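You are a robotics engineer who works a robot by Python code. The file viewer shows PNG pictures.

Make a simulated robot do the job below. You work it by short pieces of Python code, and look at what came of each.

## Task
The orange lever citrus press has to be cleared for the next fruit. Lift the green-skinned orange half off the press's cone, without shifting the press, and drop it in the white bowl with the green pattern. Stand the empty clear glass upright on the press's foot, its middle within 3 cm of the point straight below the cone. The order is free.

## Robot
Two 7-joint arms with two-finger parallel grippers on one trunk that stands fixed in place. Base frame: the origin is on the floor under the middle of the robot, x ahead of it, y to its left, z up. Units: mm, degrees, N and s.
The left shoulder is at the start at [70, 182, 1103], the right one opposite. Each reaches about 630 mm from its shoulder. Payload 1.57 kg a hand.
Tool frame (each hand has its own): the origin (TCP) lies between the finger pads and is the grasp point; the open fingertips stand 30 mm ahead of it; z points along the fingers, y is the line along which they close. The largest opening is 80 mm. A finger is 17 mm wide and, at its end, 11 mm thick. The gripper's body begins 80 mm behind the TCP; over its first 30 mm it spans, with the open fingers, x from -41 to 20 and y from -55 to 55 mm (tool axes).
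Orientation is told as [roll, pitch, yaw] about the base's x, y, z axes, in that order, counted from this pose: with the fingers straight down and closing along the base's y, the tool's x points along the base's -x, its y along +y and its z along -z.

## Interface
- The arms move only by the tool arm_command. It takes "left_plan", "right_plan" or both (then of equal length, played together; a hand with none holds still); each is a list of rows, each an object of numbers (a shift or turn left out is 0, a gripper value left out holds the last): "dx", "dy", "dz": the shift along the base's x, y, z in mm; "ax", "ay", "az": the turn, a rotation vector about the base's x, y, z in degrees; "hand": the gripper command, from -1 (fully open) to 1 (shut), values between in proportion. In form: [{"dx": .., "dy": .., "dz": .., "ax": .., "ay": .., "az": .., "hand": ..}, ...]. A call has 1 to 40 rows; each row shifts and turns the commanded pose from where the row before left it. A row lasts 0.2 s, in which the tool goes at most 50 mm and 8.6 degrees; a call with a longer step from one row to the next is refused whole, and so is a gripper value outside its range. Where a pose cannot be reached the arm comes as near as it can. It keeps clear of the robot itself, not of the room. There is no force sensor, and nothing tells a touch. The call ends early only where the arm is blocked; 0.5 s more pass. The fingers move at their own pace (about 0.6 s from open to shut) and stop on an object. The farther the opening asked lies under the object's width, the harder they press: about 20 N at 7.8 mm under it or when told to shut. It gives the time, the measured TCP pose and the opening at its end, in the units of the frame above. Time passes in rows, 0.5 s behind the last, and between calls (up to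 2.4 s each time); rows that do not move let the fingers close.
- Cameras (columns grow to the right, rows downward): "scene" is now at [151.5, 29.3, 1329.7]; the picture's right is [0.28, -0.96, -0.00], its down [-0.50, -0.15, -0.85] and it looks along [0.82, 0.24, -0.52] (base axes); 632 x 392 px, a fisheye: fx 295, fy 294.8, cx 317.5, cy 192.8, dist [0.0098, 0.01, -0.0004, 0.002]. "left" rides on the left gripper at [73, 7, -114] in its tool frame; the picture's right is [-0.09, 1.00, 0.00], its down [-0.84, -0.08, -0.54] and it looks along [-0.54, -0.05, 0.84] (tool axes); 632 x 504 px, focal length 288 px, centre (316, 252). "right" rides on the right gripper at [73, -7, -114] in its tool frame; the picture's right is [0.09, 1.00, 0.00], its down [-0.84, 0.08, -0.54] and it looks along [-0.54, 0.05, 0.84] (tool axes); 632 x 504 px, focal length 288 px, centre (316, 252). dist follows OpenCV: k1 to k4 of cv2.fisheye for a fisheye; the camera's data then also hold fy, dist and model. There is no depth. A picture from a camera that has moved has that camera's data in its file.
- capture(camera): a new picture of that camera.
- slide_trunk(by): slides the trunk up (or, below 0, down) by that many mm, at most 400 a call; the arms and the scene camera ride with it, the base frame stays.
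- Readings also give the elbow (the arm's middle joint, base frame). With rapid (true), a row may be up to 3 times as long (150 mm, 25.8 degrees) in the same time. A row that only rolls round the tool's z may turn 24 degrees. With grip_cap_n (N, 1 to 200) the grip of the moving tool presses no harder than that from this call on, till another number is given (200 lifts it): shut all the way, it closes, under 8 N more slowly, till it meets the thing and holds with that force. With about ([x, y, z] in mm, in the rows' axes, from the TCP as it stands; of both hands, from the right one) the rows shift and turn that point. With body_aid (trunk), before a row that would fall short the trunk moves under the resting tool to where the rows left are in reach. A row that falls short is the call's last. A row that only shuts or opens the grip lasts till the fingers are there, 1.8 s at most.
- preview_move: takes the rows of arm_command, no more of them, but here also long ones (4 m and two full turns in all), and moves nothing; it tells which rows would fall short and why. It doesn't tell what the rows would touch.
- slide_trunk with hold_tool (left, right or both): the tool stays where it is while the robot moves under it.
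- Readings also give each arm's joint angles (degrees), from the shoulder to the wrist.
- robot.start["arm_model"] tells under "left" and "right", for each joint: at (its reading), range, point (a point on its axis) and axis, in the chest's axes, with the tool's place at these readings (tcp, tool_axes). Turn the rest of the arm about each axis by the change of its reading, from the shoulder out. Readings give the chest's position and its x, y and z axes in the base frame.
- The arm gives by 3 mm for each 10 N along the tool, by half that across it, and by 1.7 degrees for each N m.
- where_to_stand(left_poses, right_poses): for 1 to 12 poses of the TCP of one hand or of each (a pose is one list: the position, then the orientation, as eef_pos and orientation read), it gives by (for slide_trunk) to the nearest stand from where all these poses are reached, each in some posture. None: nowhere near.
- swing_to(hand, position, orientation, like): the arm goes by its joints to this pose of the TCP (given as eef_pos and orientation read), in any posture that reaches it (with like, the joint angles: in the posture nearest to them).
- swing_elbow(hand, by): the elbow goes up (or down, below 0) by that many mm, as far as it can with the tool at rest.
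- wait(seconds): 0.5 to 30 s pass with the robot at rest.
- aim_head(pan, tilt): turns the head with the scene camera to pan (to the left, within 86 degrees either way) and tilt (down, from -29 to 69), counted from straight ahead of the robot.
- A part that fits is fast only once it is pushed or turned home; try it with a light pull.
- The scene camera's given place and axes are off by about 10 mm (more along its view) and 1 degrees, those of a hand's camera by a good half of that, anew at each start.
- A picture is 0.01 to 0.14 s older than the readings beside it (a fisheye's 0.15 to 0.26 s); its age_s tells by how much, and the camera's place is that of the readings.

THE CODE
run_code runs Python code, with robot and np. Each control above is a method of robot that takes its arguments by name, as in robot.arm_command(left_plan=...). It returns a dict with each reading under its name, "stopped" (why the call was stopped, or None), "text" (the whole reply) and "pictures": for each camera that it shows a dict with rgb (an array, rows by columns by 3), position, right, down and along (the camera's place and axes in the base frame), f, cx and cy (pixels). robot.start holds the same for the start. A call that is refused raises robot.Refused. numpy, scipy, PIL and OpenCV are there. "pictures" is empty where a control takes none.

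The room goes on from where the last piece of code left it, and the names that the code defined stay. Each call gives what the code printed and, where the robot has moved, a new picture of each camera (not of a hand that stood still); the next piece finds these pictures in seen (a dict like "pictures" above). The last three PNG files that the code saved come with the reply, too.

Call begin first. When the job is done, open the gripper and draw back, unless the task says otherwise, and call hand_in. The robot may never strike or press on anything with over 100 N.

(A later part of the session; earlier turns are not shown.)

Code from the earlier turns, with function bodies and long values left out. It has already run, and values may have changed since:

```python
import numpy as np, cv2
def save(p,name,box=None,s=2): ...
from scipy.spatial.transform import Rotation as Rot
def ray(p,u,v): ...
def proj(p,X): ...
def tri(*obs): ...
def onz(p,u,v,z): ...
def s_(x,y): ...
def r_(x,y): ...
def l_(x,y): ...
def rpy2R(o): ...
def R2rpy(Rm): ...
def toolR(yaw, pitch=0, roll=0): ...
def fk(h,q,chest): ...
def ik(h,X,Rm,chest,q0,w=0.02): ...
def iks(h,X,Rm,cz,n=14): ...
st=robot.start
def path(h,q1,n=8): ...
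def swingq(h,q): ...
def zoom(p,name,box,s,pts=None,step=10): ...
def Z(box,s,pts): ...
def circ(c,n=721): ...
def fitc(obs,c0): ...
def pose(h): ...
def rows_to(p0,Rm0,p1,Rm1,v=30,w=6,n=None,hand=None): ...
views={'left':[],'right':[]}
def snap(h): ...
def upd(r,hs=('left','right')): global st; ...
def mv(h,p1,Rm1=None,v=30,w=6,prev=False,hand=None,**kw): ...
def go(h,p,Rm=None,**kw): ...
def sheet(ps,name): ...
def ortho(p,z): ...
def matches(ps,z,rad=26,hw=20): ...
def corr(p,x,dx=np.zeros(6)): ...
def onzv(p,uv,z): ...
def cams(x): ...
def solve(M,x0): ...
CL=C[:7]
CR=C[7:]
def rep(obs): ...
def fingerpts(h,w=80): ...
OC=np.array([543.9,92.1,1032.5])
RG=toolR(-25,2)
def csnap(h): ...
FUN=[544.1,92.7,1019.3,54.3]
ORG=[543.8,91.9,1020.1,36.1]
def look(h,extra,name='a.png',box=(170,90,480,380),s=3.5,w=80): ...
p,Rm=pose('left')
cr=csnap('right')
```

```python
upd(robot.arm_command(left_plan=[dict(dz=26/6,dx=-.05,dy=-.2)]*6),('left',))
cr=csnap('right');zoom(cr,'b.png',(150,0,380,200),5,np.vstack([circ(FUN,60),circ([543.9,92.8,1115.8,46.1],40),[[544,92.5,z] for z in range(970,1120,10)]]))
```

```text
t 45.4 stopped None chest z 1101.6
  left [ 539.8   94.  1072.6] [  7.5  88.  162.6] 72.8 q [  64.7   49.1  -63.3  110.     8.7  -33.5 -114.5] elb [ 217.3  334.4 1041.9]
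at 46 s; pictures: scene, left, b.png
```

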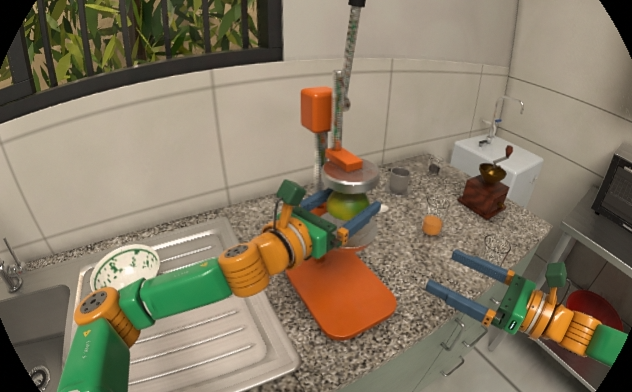

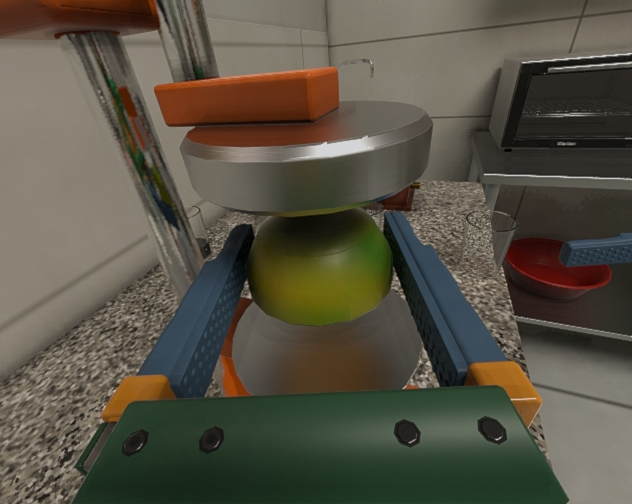

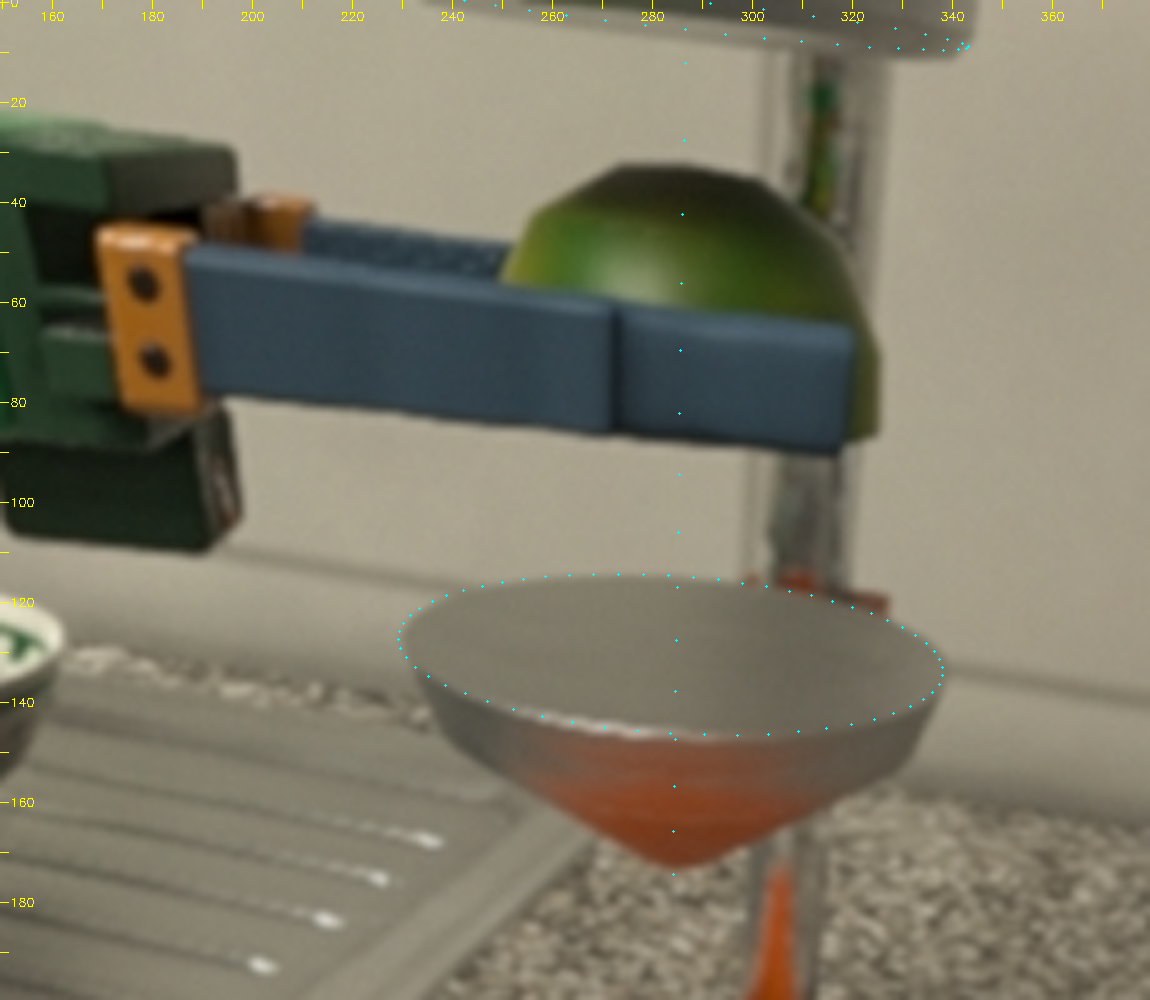

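```python
p,Rm=pose('left')
go('left',p-RG[:,2]*115+[0,0,-8],RG,v=15)
zoom(CL[0],'a.png',(370,100,540,260),6)
zoom(CR[1],'b.png',(55,105,185,185),8)
```

```text
t 48.0 stopped None chest z 1101.7
  left [ 437.2  141.  1068.6] [  8.6  88.2 163.6] 72.8 q [ 47.7  78.4 -53.8 141.1  -2.6 -35.2 -96.6] elb [ 125.7  392.8 1069.9]
at 48 s; pictures: scene, left, a.png, b.png
```

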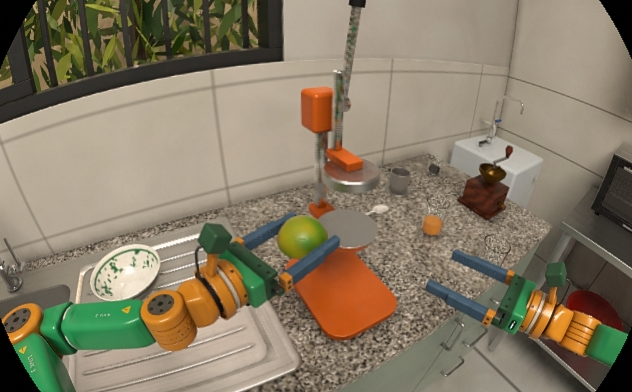

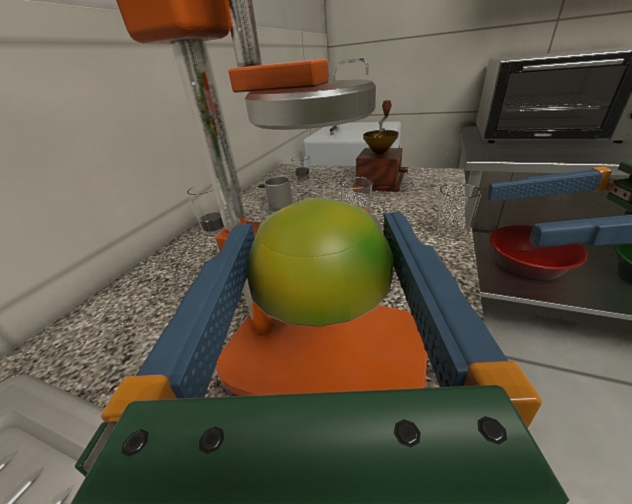

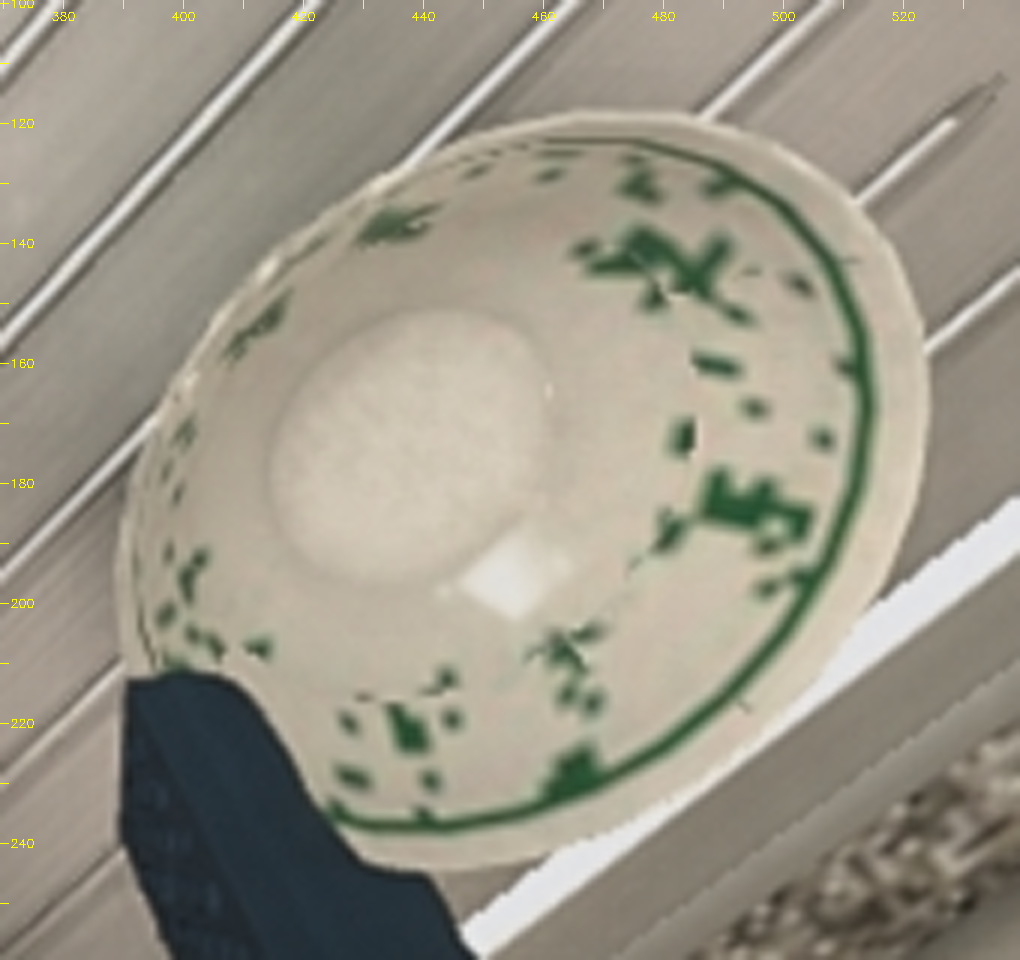

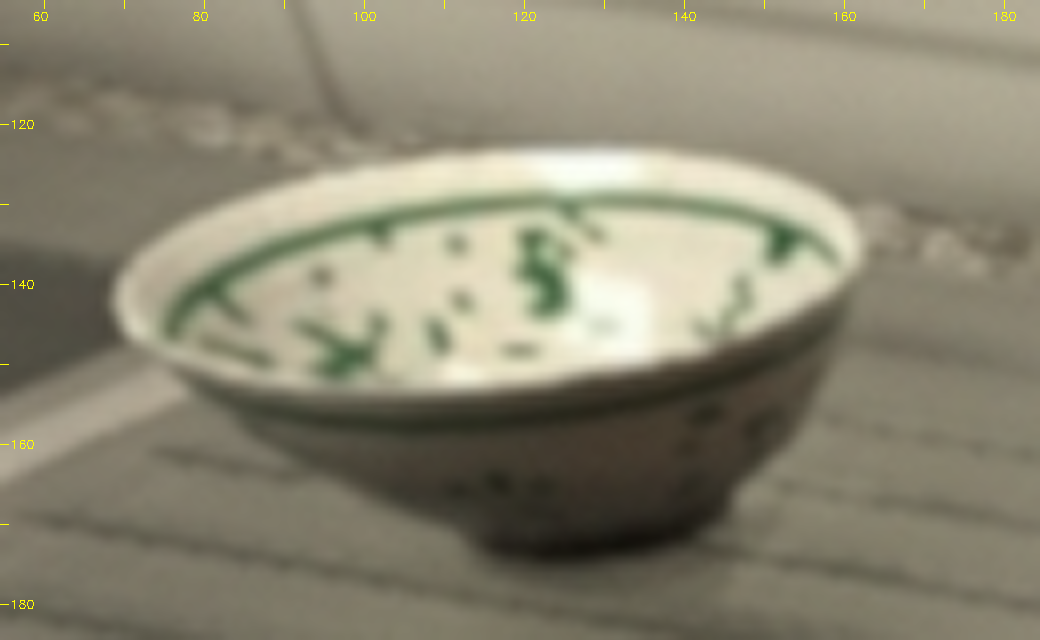

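```python
bw=[(CL[0],Z((370,100),6,[(115,600),(150,430),(265,262),(420,158),(600,110),(780,148),(895,255),(930,400),(890,575),(780,715),(600,835),(450,872)])),
    (CR[1],Z((55,105),8,[(113,300),(170,228),(320,173),(560,147),(760,163),(850,215),(858,260),(720,345),(480,393),(250,385),(140,343)]))]
BW,e=fitc(bw,[391,551,890,75]);print(BW,e)
o,d=ray(CL[0],*Z((370,100),6,[(412,447)])[0]);t=((BW[:2]-o[:2])@d[:2])/(d[:2]@d[:2]);print('floor',o+d*t)
print(onz(CL[0],*Z((370,100),6,[(272,470)])[0],(o+d*t)[2]))
def simpath(h,wps,q=None,cz=None,n=4):
    q=np.array(st[h+'_joint angles']) if q is None else q
    ch=np.array(st['chest position']);
    if cz: ch[2]=cz
    p0,Rm0,_=fk(h,q,ch)
    for p1,Rm1 in wps:
        p1=np.array(p1,float);rv=Rot.from_matrix(Rm1@Rm0.T).as_rotvec()
        for s in np.linspace(0,1,n+1)[1:]:
            q,e=ik(h,p0+(p1-p0)*s,Rot.from_rotvec(rv*s).as_matrix()@Rm0,ch,q,0.05)
        pts=fk(h,q,ch)[2];print(p1,'q',q,'e %.1f'%e,'elb',pts[3],'wrist',pts[5])
        p0,Rm0=p1,Rm1
    return q
simpath('left',[([420,260,1020],toolR(-20,15)),([430,400,980],toolR(5,25)),([BW[0],BW[1],980],toolR(40,35)),([BW[0],BW[1],900],toolR(40,35))]);
```

```text
[375.7 535.7 909.9  87.5] 0.4859517454124473
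floor [374.9 536.4 845.3]
[378.  501.5 845.3]
[ 420.  260. 1020.] q [ 51.2 104.9 -65.9 130.1 -11.2  -7.3 -78.3] e 0.0 elb [  47.5  398.6 1131.7] wrist [ 229.4  329.3 1074.3]
[430. 400. 980.] q [ 28.1 108.7 -51.4 114.4   5.2 -14.1 -81.4] e 0.1 elb [  57.3  394.8 1155.4] wrist [ 240.3  383.4 1068.7]
[375.7 535.7 980. ] q [  3.4 123.  -39.4 102.4  37.8 -23.3 -78.9] e 0.0 elb [  80.9  373.3 1209.5] wrist [ 243.8  425.1 1100.4]
[375.7 535.7 900. ] q [  6.7 103.6 -43.7  98.1  18.1 -30.8 -74. ] e 0.0 elb [  82.   398.2 1139.6] wrist [ 243.9  425.1 1020.4]
at 48 s; pictures: none, as the robot has not moved
```

```python
go('left',[425,250,1040],toolR(-25,10),v=25,w=4)
go('left',[425,400,1000],toolR(5,25),v=25,w=4)
RB=toolR(40,40)
go('left',[BW[0]+2,BW[1]+2,975],RB,v=25,w=4)
c=look('left',np.vstack([circ(BW,60),circ([BW[0],BW[1],848,35],30)]),box=(0,0,632,504),s=2)
```

```text
t 49.4 stopped None chest z 1101.5
  left [ 426.4  253.9 1038.9] [ -0.7  79.5 154.2] 72.8 q [ 72.3 102.7 -81.9 126.5 -40.2   1.  -52.6] elb [  43.6  400.9 1112.1]
t 51.9 stopped None chest z 1101.4
  left [ 423.5  397.5 1000.1] [  -0.5   65.6 -175.7] 72.8 q [ 18.8 118.2 -45.7 117.9 -18.2 -13.8 -50.8] elb [  55.4  382.4 1193.3]
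t 54.5 stopped None chest z 1101.4
  left [375.6 536.3 977.6] [   0.1   49.9 -139.8] 72.8 q [-15.1 138.  -40.9  98.6  14.   -7.8 -36.5] elb [ 126.7  337.9 1242.7]
at 55 s; pictures: scene, left, a.png
```

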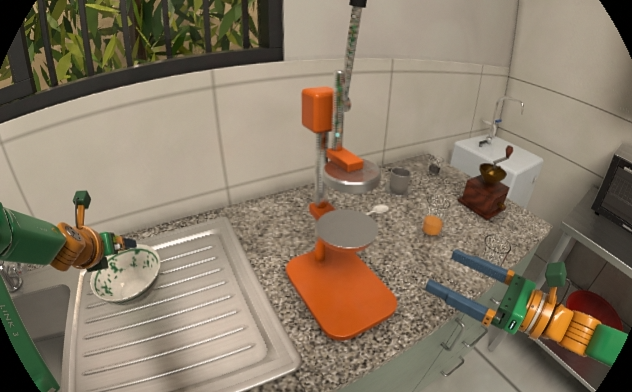

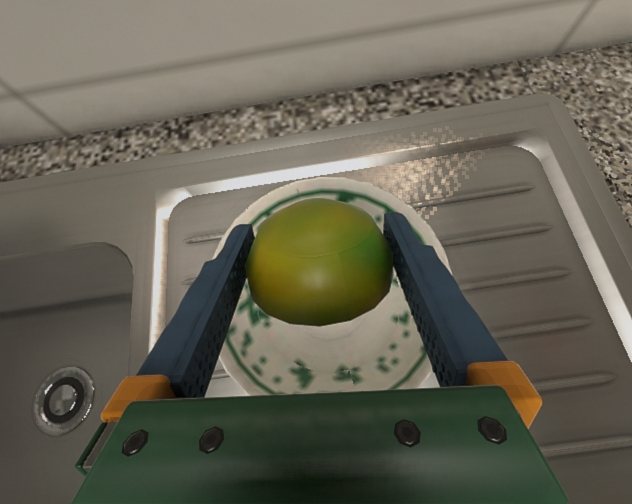

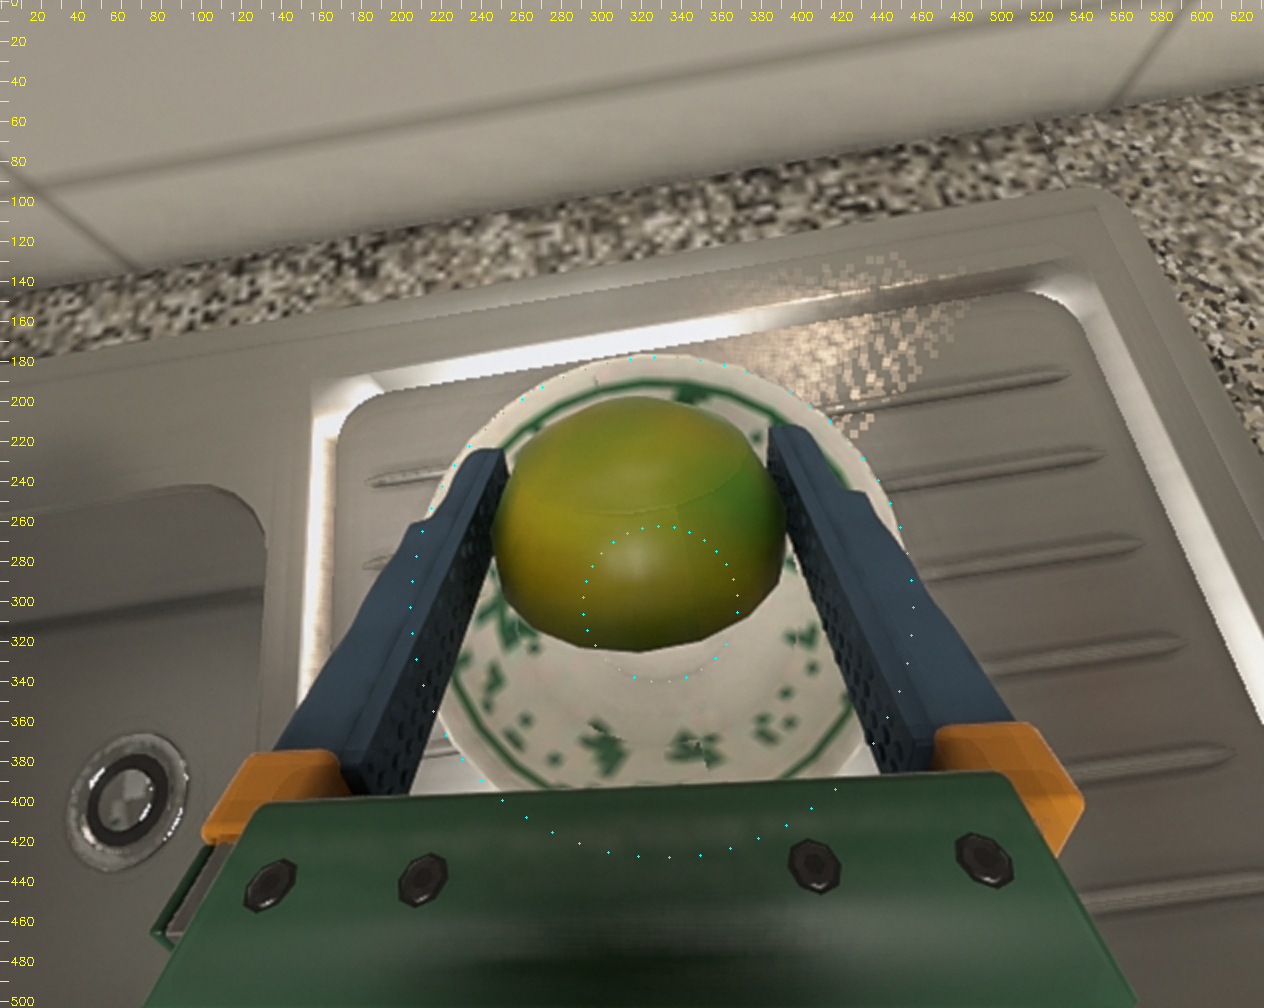

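```python
go('left',[BW[0]+1,BW[1]+1,902],RB,v=12)
upd(robot.arm_command(left_plan=[dict(hand=-1)]+[dict()]*3),('left',))
c=look('left',np.vstack([circ(BW,60)]),box=(0,0,632,504),s=1.5)
p,Rm=pose('left')
go('left',p+[-15,-15,120],RB,v=20)
```

```text
t 56.8 stopped None chest z 1101.4
  left [377.5 538.2 900.2] [   0.1   49.9 -139.9] 72.8 q [-25.1 121.8 -31.4  95.    7.5 -19.3 -39.2] elb [ 132.7  377.7 1186.9]
t 57.9 stopped None chest z 1101.4
  left [377.7 538.9 900.3] [   0.2   49.7 -139.9] 80.2 q [-25.5 121.9 -31.1  94.8   7.8 -19.1 -39.2] elb [ 132.1  373.8 1190.6]
t 60.3 stopped None chest z 1103.4
  left [ 363.4  524.  1021.4] [  -0.3   50.  -140.2] 80.2 q [ -8.5 147.4 -44.7 103.5  39.3  -2.9 -58.8] elb [ 115.5  311.8 1272.9]
at 60 s; pictures: scene, left, a.png
```

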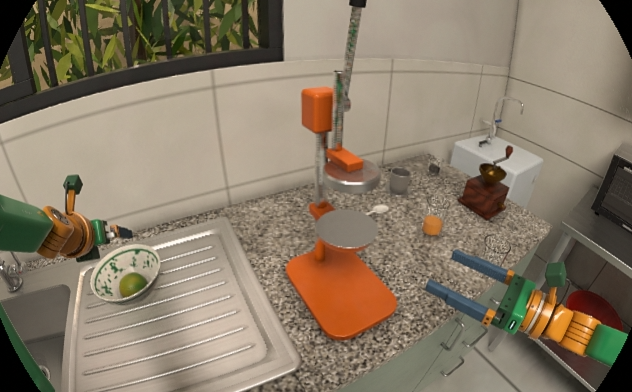

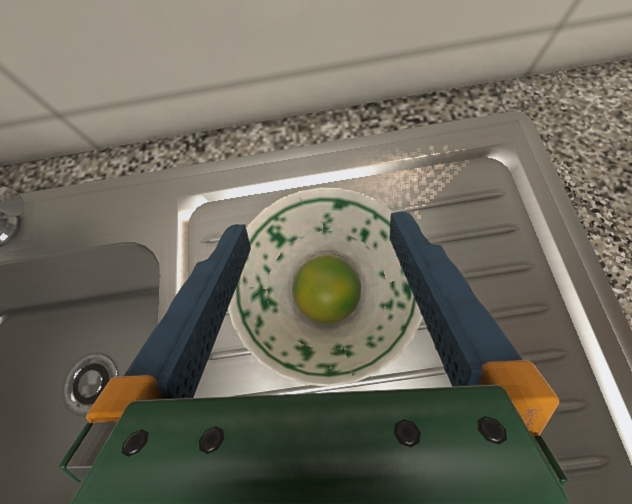

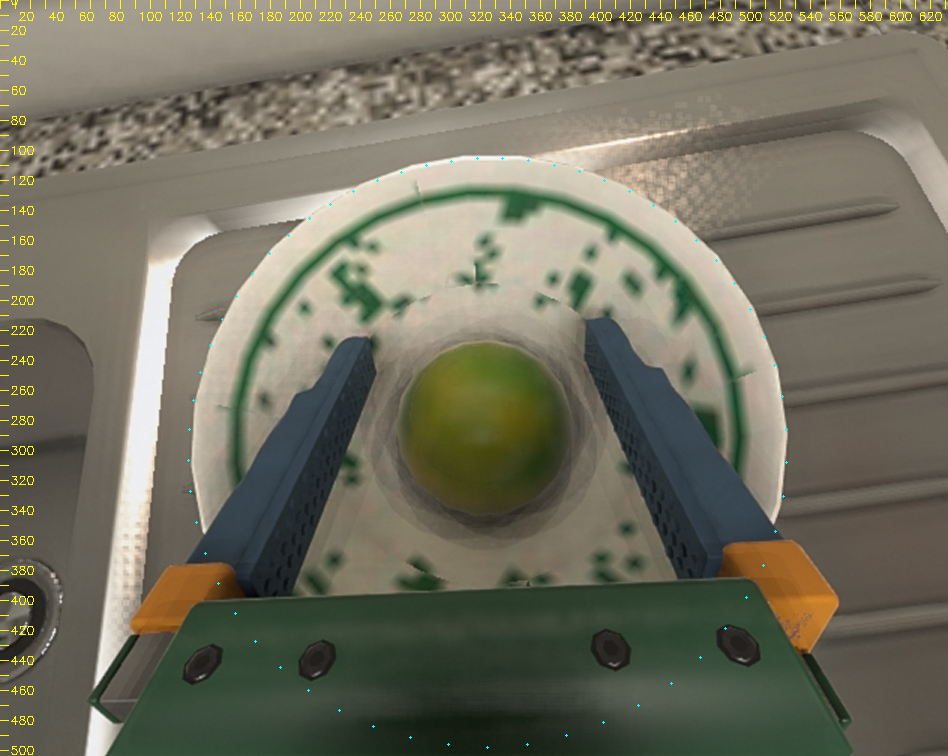

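```python
def orth2(p,z,x0,y0,w,h,s=2):
    xs,ys=np.meshgrid(np.arange(w*s)/s+x0,np.arange(h*s)/s+y0)
    uv=proj(p,np.stack([xs,ys,xs*0+z],-1).reshape(-1,3)).reshape(h*s,w*s,2).astype(np.float32)
    return cv2.remap(p['rgb'],uv[...,0],uv[...,1],cv2.INTER_LINEAR)
# far edges of the foot's top: left camera sees the right edge, right camera sees it as near edge
zoom(CL[6],'a.png',(210,225,450,375),5)
zoom(CR[4],'b.png',(50,50,290,260),5)
for cz in (1000,980):
    print(cz)
    simpath('right',[([500,-230,960],toolR(10,10)),([580,-240,915],toolR(-3,10)),([680,-249,895],toolR(-3,10)),([680,-249,925],toolR(-3,10)),([540,-60,925],toolR(25,10)),([490,30,925],toolR(40,10)),([540,88,910],toolR(40,10))],cz=cz)
```

```text
1000
[ 500. -230.  960.] q [ 135.9   71.6 -144.   122.7    1.7  -33.3  -78. ] e 0.1 elb [ 139.8 -385.1 1045.9] wrist [ 296.3 -265.9  996.3]
[ 580. -240.  915.] q [ 111.2   47.4 -133.6   97.6   -2.6  -45.6  -59.7] e 0.0 elb [ 224.7 -331.8 1043.6] wrist [ 373.5 -229.1  951.5]
[ 680. -249.  895.] q [  90.3   22.7 -124.6   36.9   -8.6  -15.1  -49.3] e 0.1 elb [ 279.  -249.2  988.7] wrist [ 473.4 -238.1  931.5]
[ 680. -249.  925.] q [  97.7   23.1 -132.    41.4    2.   -14.8  -53.5] e 0.0 elb [ 277.8 -252.4 1013.2] wrist [ 473.5 -238.1  961.4]
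[540. -60. 925.] q [ 110.7   36.  -127.9  106.7   -9.7  -39.6  -57.1] e 0.0 elb [ 249.9 -296.2 1053.6] wrist [ 352.5 -147.3  961.5]
[490.  30. 925.] q [ 108.8   28.7 -123.6  110.8  -13.4  -37.5  -56.5] e 0.0 elb [ 263.9 -270.7 1053.3] wrist [ 331.5 -102.9  961.5]
[540.  88. 910.] q [ 100.5   10.9 -120.    83.1  -12.9  -29.3  -53.7] e 0.0 elb [ 286.8 -204.1 1029.1] wrist [381.5 -44.9 946.5]
980
[ 500. -230.  960.] q [ 140.9   71.4 -144.   122.5   10.7  -32.4  -84.5] e 0.1 elb [ 135.9 -384.8 1032.3] wrist [ 296.3 -265.9  996.4]
[ 580. -240.  915.] q [ 114.7   48.3 -132.9   98.6    2.1  -44.4  -64.1] e 0.0 elb [ 219.7 -334.  1032.2] wrist [ 373.5 -229.1  951.5]
[ 680. -249.  895.] q [  94.4   23.8 -126.1   40.3   -0.   -15.1  -56.8] e 0.1 elb [ 277.8 -253.7  983. ] wrist [ 473.4 -238.1  931.5]
[ 680. -249.  925.] q [ 101.5   23.3 -133.8   42.8   10.4  -14.   -60.2] e 0.0 elb [ 276.2 -253.5 1006.3] wrist [ 473.5 -238.1  961.4]
[540. -60. 925.] q [ 113.9   36.9 -126.5  107.4   -4.1  -37.7  -61.2] e 0.0 elb [ 245.1 -298.8 1043.1] wrist [ 352.5 -147.3  961.5]
[490.  30. 925.] q [ 111.8   29.8 -121.7  111.6   -7.7  -35.6  -60.2] e 0.0 elb [ 259.3 -273.9 1043.3] wrist [ 331.5 -102.9  961.5]
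[540.  88. 910.] q [ 103.4   11.7 -118.5   84.3   -7.3  -27.9  -58.1] e 0.0 elb [ 284.6 -207.  1020.5] wrist [381.5 -44.9 946.5]
at 60 s; pictures: a.png, b.png
```

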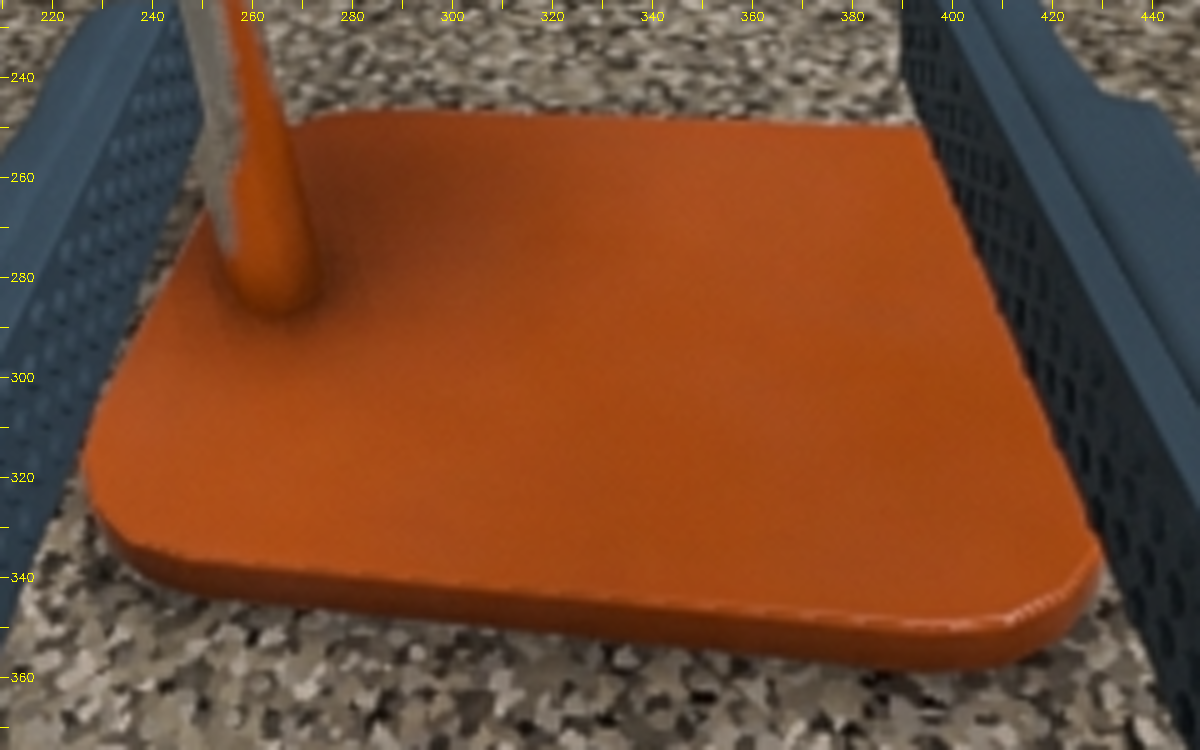

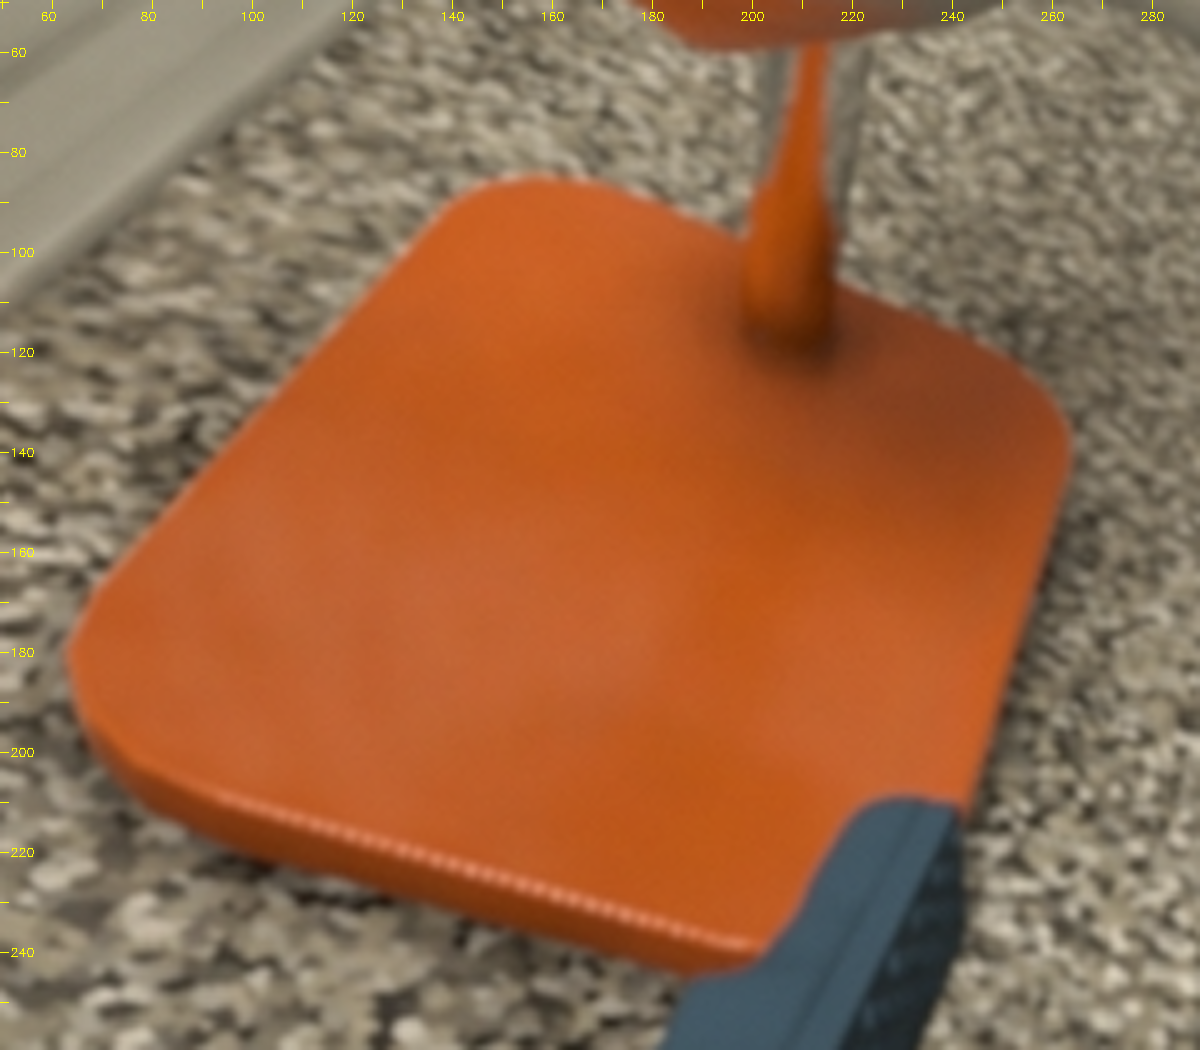

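```python
n=np.array([1,-1,0])/2**.5
for z in (848,852,856,860):
    a=[onz(CL[6],*q,z) for q in Z((210,225),5,[(250,563),(850,615),(450,110),(900,126)])]
    b=[onz(CR[4],*q,z) for q in Z((50,50),5,[(400,253),(120,567),(1060,510),(975,770)])]
    def dist(p,a,b): d=(b-a)/np.linalg.norm(b-a);return np.cross(d,p-a)[2]
    print(z,'left edge mismatch',np.array([dist(q,a[0],a[1]) for q in b[:2]]),'right edge',np.array([dist(q,a[2],a[3]) for q in b[2:]]))
print('post base',tri((CL[6],*Z((210,225),5,[(272,285)])[0]),(CR[4],*Z((50,50),5,[(790,335)])[0])))
print('counter edge',[onz(CR[2],u,v,840) for u,v in Z((420,90),6,[(520,775),(890,595)])])
go('left',[400,420,1080],toolR(5,25),v=30,w=5)
go('left',[400,290,1110],toolR(-40,10),v=30,w=5)
go('right',[490,-210,1060],toolR(15,10),v=30,w=5)
```

```text
848 left edge mismatch [-11.8 -12.4] right edge [-10.5 -12.1]
852 left edge mismatch [-6.6 -7.2] right edge [-5.3 -6.8]
856 left edge mismatch [-1.4 -2. ] right edge [-0.  -1.5]
860 left edge mismatch [3.7 3.2] right edge [5.2 3.7]
post base (array([614.3, 160.3, 855.9]), array([1.4, 1.4]))
counter edge [array([ 659.7, -285.6,  840. ]), array([ 720.2, -344.7,  840. ])]
t 62.4 stopped None chest z 1103.3
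  left [ 399.7  417.4 1079. ] [   0.3   65.5 -174.6] 80.2 q [ 25.9 133.6 -45.2 114.4  16.4   3.9 -74.8] elb [  24.6  351.5 1233.7]
t 64.8 stopped None chest z 1103.3
  left [ 401.   292.9 1109.4] [ -0.2  79.6 139.9] 80.2 q [ 36.  112.9 -42.9 101.9  10.7  43.4 -91.1] elb [  41.5  387.2 1169.9]
t 67.5 stopped None chest z 1103.3
  right [ 490.4 -210.3 1062.4] [  -0.8   80.  -165.5] 80.2 q [  47.8   75.4  -44.   125.1 -153.1   35.7   58. ] elb [ 136.1 -388.3 1066.8]
at 67 s; pictures: scene, right, left
```

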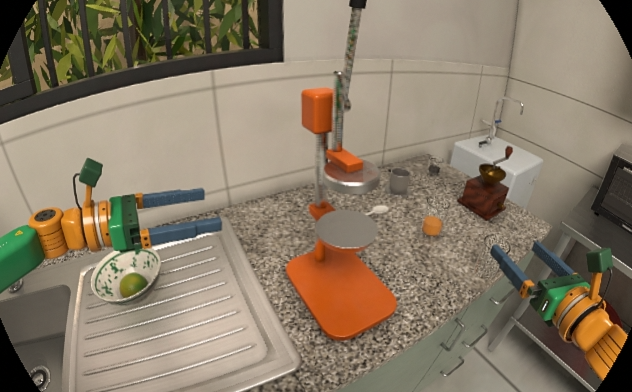

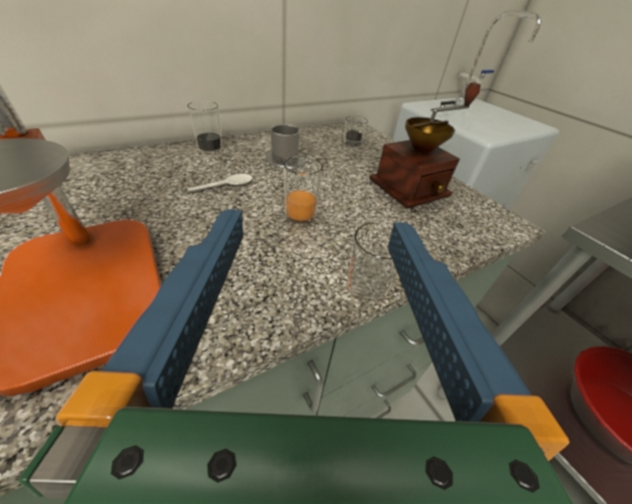

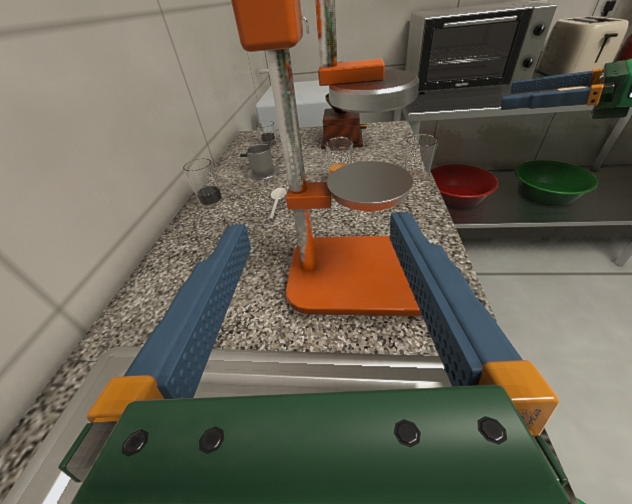

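```python
ch=np.array(st['chest position'])
qr,e=ik('right',np.array([500,-230,1060.]),toolR(5,10),ch,np.array([100,70,-110,122,5,-33,-85.]),0.05);print(qr,e);path('right',qr)
```

```text
[ 105.3   74.6 -109.3  125.2    9.1  -44.6  -91.7] 0.028179906263372162
   tcp [ 488.7 -210.  1063.5] wrist [ 288.9 -263.8 1099.5] elb [ 132.8 -389.5 1068.1]
   tcp [ 467.1 -153.7 1054.3] wrist [ 290.7 -258.6 1098.9] elb [ 137.3 -388.8 1072.9]
   tcp [ 444.2 -112.9 1067. ] wrist [ 292.2 -254.2 1098.5] elb [ 141.2 -388.2 1078.2]
   tcp [ 431.   -92.2 1093.5] wrist [ 293.3 -250.7 1098.1] elb [ 144.3 -387.7 1084.1]
   tcp [ 433.4  -92.8 1121.6] wrist [ 294.1 -248.1 1097.7] elb [ 146.7 -387.3 1090.3]
   tcp [ 450.5 -112.2 1138.8] wrist [ 294.5 -246.5 1097.3] elb [ 148.2 -387.1 1096.8]
   tcp [ 475.1 -145.7 1135.5] wrist [ 294.6 -245.9 1097. ] elb [ 148.9 -386.9 1103.4]
   tcp [ 495.6 -187.3 1108.2] wrist [ 294.5 -246.4 1096.7] elb [ 148.7 -386.9 1110.2]
   tcp [ 500. -230. 1060.] wrist [ 294.  -248.  1096.4] elb [ 147.6 -387.  1116.9]
at 67 s; pictures: none, as the robot has not moved
```

```python
swingq('right',qr)
upd(robot.slide_trunk(by=-100))
upd(robot.aim_head(pan=0,tilt=35))
c=csnap('right')
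GL=[684.7,-249.1,931.3,33.3]
zoom(c,'a.png',(220,110,450,290),5,np.vstack([circ(GL,40),circ([GL[0],GL[1],840,28],30)]))
```

```text
t 70.7 stopped None chest z 1107.1
  left [ 401.2  291.9 1110.4] [ -0.4  79.8 139.8] 80.2 q [ 35.7 112.9 -43.5 102.1  11.5  43.2 -92.4] elb [  42.7  391.8 1171.4]
  right [ 501.  -229.3 1060.1] [   0.5   80.2 -174.6] 80.2 q [  96.7   75.3 -100.6  125.6    8.6  -45.3  -93.7] elb [ 150.1 -387.3 1112.1]
t 72.5 stopped None chest z 1002.8
  left [ 401.4  292.9 1010.1] [ -0.4  79.6 139.8] 80.2 q [ 34.  113.8 -41.9 101.7  12.7  43.7 -92.5] elb [  44.3  388.7 1072.4]
  right [ 499.2 -229.2  961.1] [   0.2   80.  -174.9] 80.2 q [ 103.1   75.1 -106.4  125.7    9.4  -45.1  -92.7] elb [ 147.9 -388.1 1013.1]
t 73.7 stopped None chest z 1002.8
  left [ 401.7  292.8 1009.6] [ -0.3  79.7 139.7] 80.2 q [ 34.  113.7 -42.  101.7  12.7  43.7 -92.5] elb [  44.3  388.7 1072.4]
  right [ 501.  -230.2  960.5] [   0.1   80.  -175. ] 80.2 q [ 103.    75.1 -106.4  125.7    9.2  -45.1  -92.6] elb [ 147.9 -388.1 1013.1]
at 74 s; pictures: scene, right, left, a.png
```

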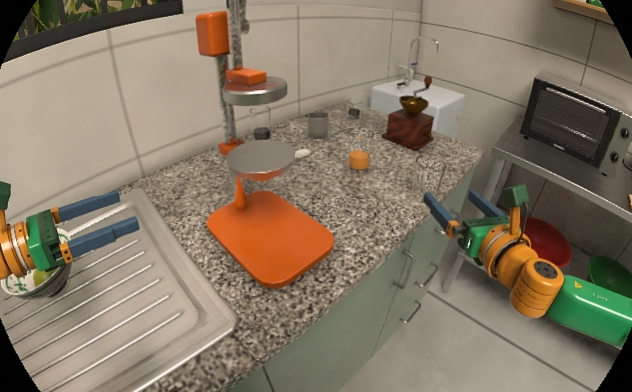

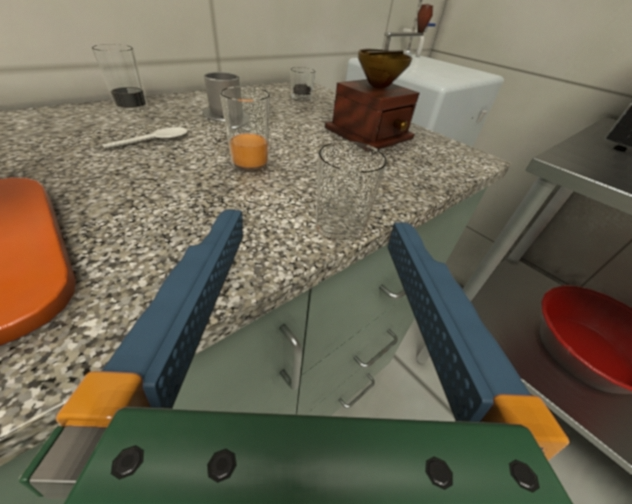

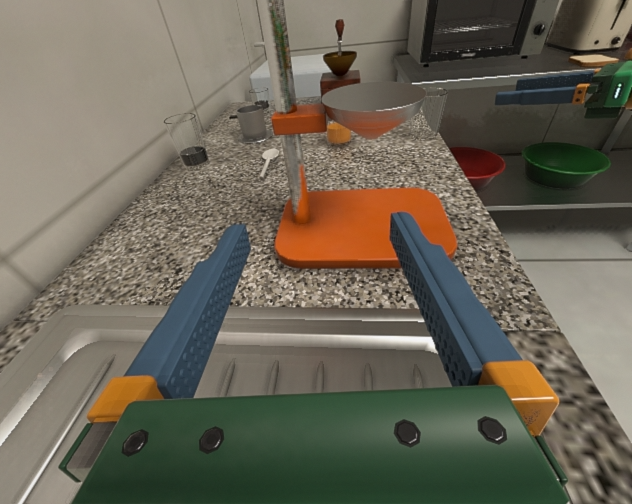

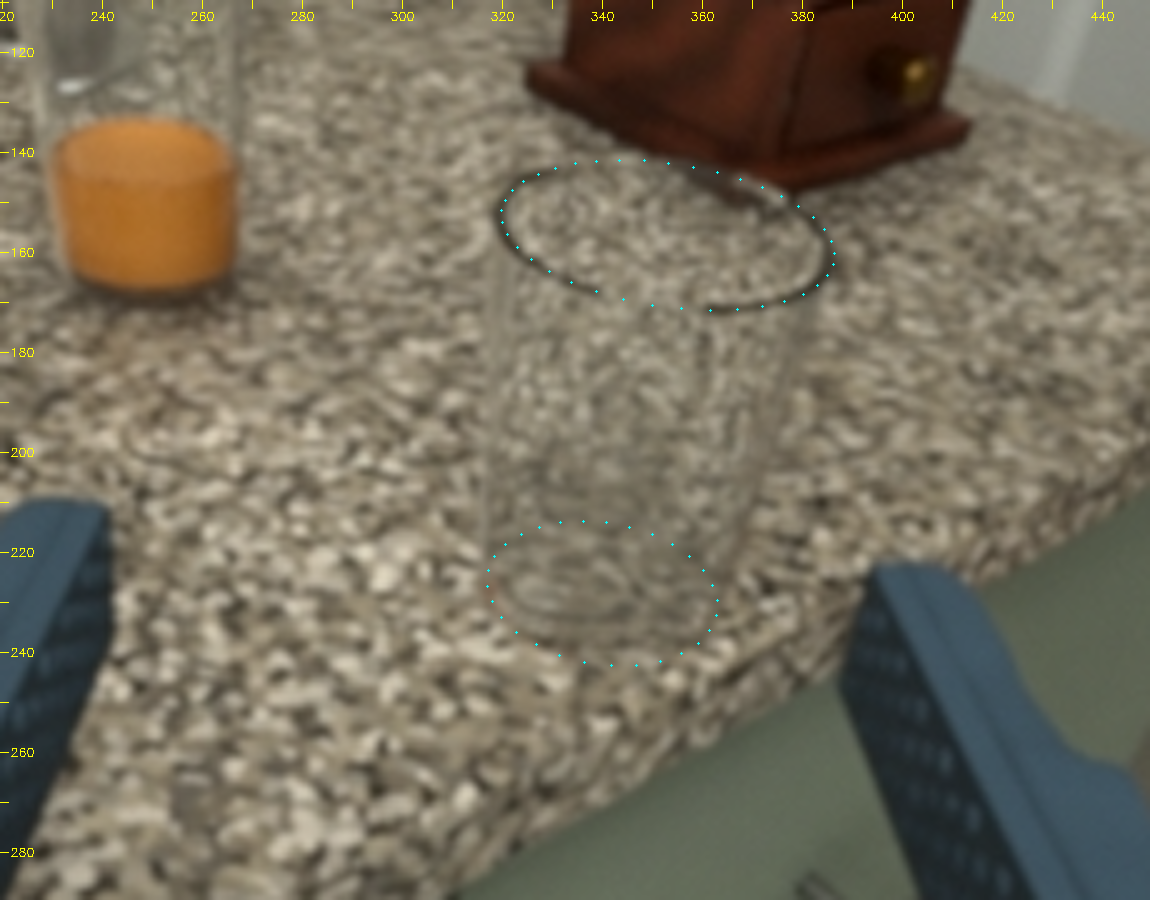

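```python
GC=np.array([684.7,-249.1,895.]);RGl=toolR(-3,8)
go('right',GC-RGl[:,2]*120,RGl,v=20,w=3)
go('right',GC-RGl[:,2]*75,RGl,v=12,w=3)
p,Rm=pose('right');print('glass in tool',Rm.T@(GC-p))
c=look('right',np.vstack([fingerpts('right'),circ(GL,40),circ([GL[0],GL[1],840,28],30)]),box=(190,110,450,350),s=4)
```

```text
t 75.7 stopped None chest z 1001.6
  right [ 565.4 -240.5  912.8] [  0.5  82.1 177.7] 80.2 q [  89.2   58.2 -104.8  103.9   -6.9  -48.7  -77. ] elb [ 200.8 -357.6  992.6]
t 77.0 stopped None chest z 1001.6
  right [ 610.7 -245.9  903. ] [  0.7  82.  177.7] 80.2 q [  86.9   48.7 -103.2   84.1   -7.7  -38.5  -74.6] elb [ 227.9 -332.6  989. ]
glass in tool [ 2.4 -0.7 74.5]
at 77 s; pictures: scene, right, a.png
```

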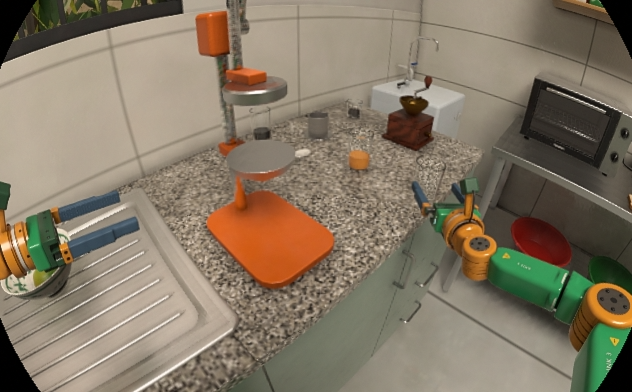

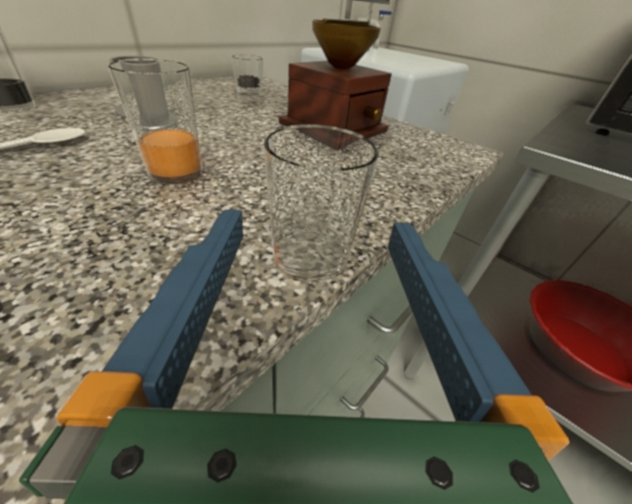

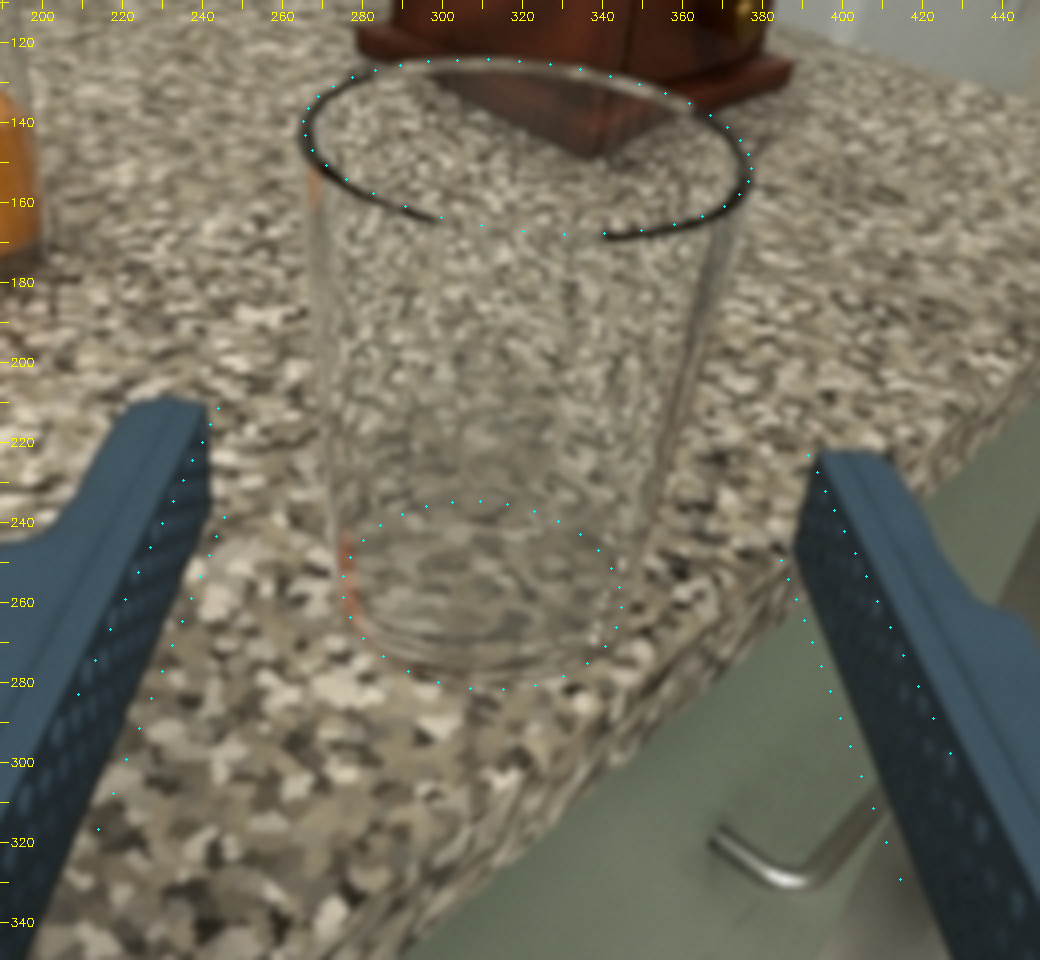

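```python
go('right',GC-RGl[:,2]*6,RGl,v=8,w=3)
p,Rm=pose('right');print('glass in tool',Rm.T@(GC-p))
c=look('right',np.vstack([fingerpts('right'),circ(GL,40),circ([GL[0],GL[1],840,28],30)]),box=(190,110,450,380),s=4)
```

```text
t 80.2 stopped None chest z 1001.6
  right [ 678.  -248.5  897.3] [  0.7  82.  177.9] 80.2 q [ 82.1  27.6 -98.7  41.2 -12.6 -17.1 -69.6] elb [ 271.4 -263.6  972.1]
glass in tool [-1.3  0.3  7. ]
at 81 s; pictures: scene, right, a.png
```

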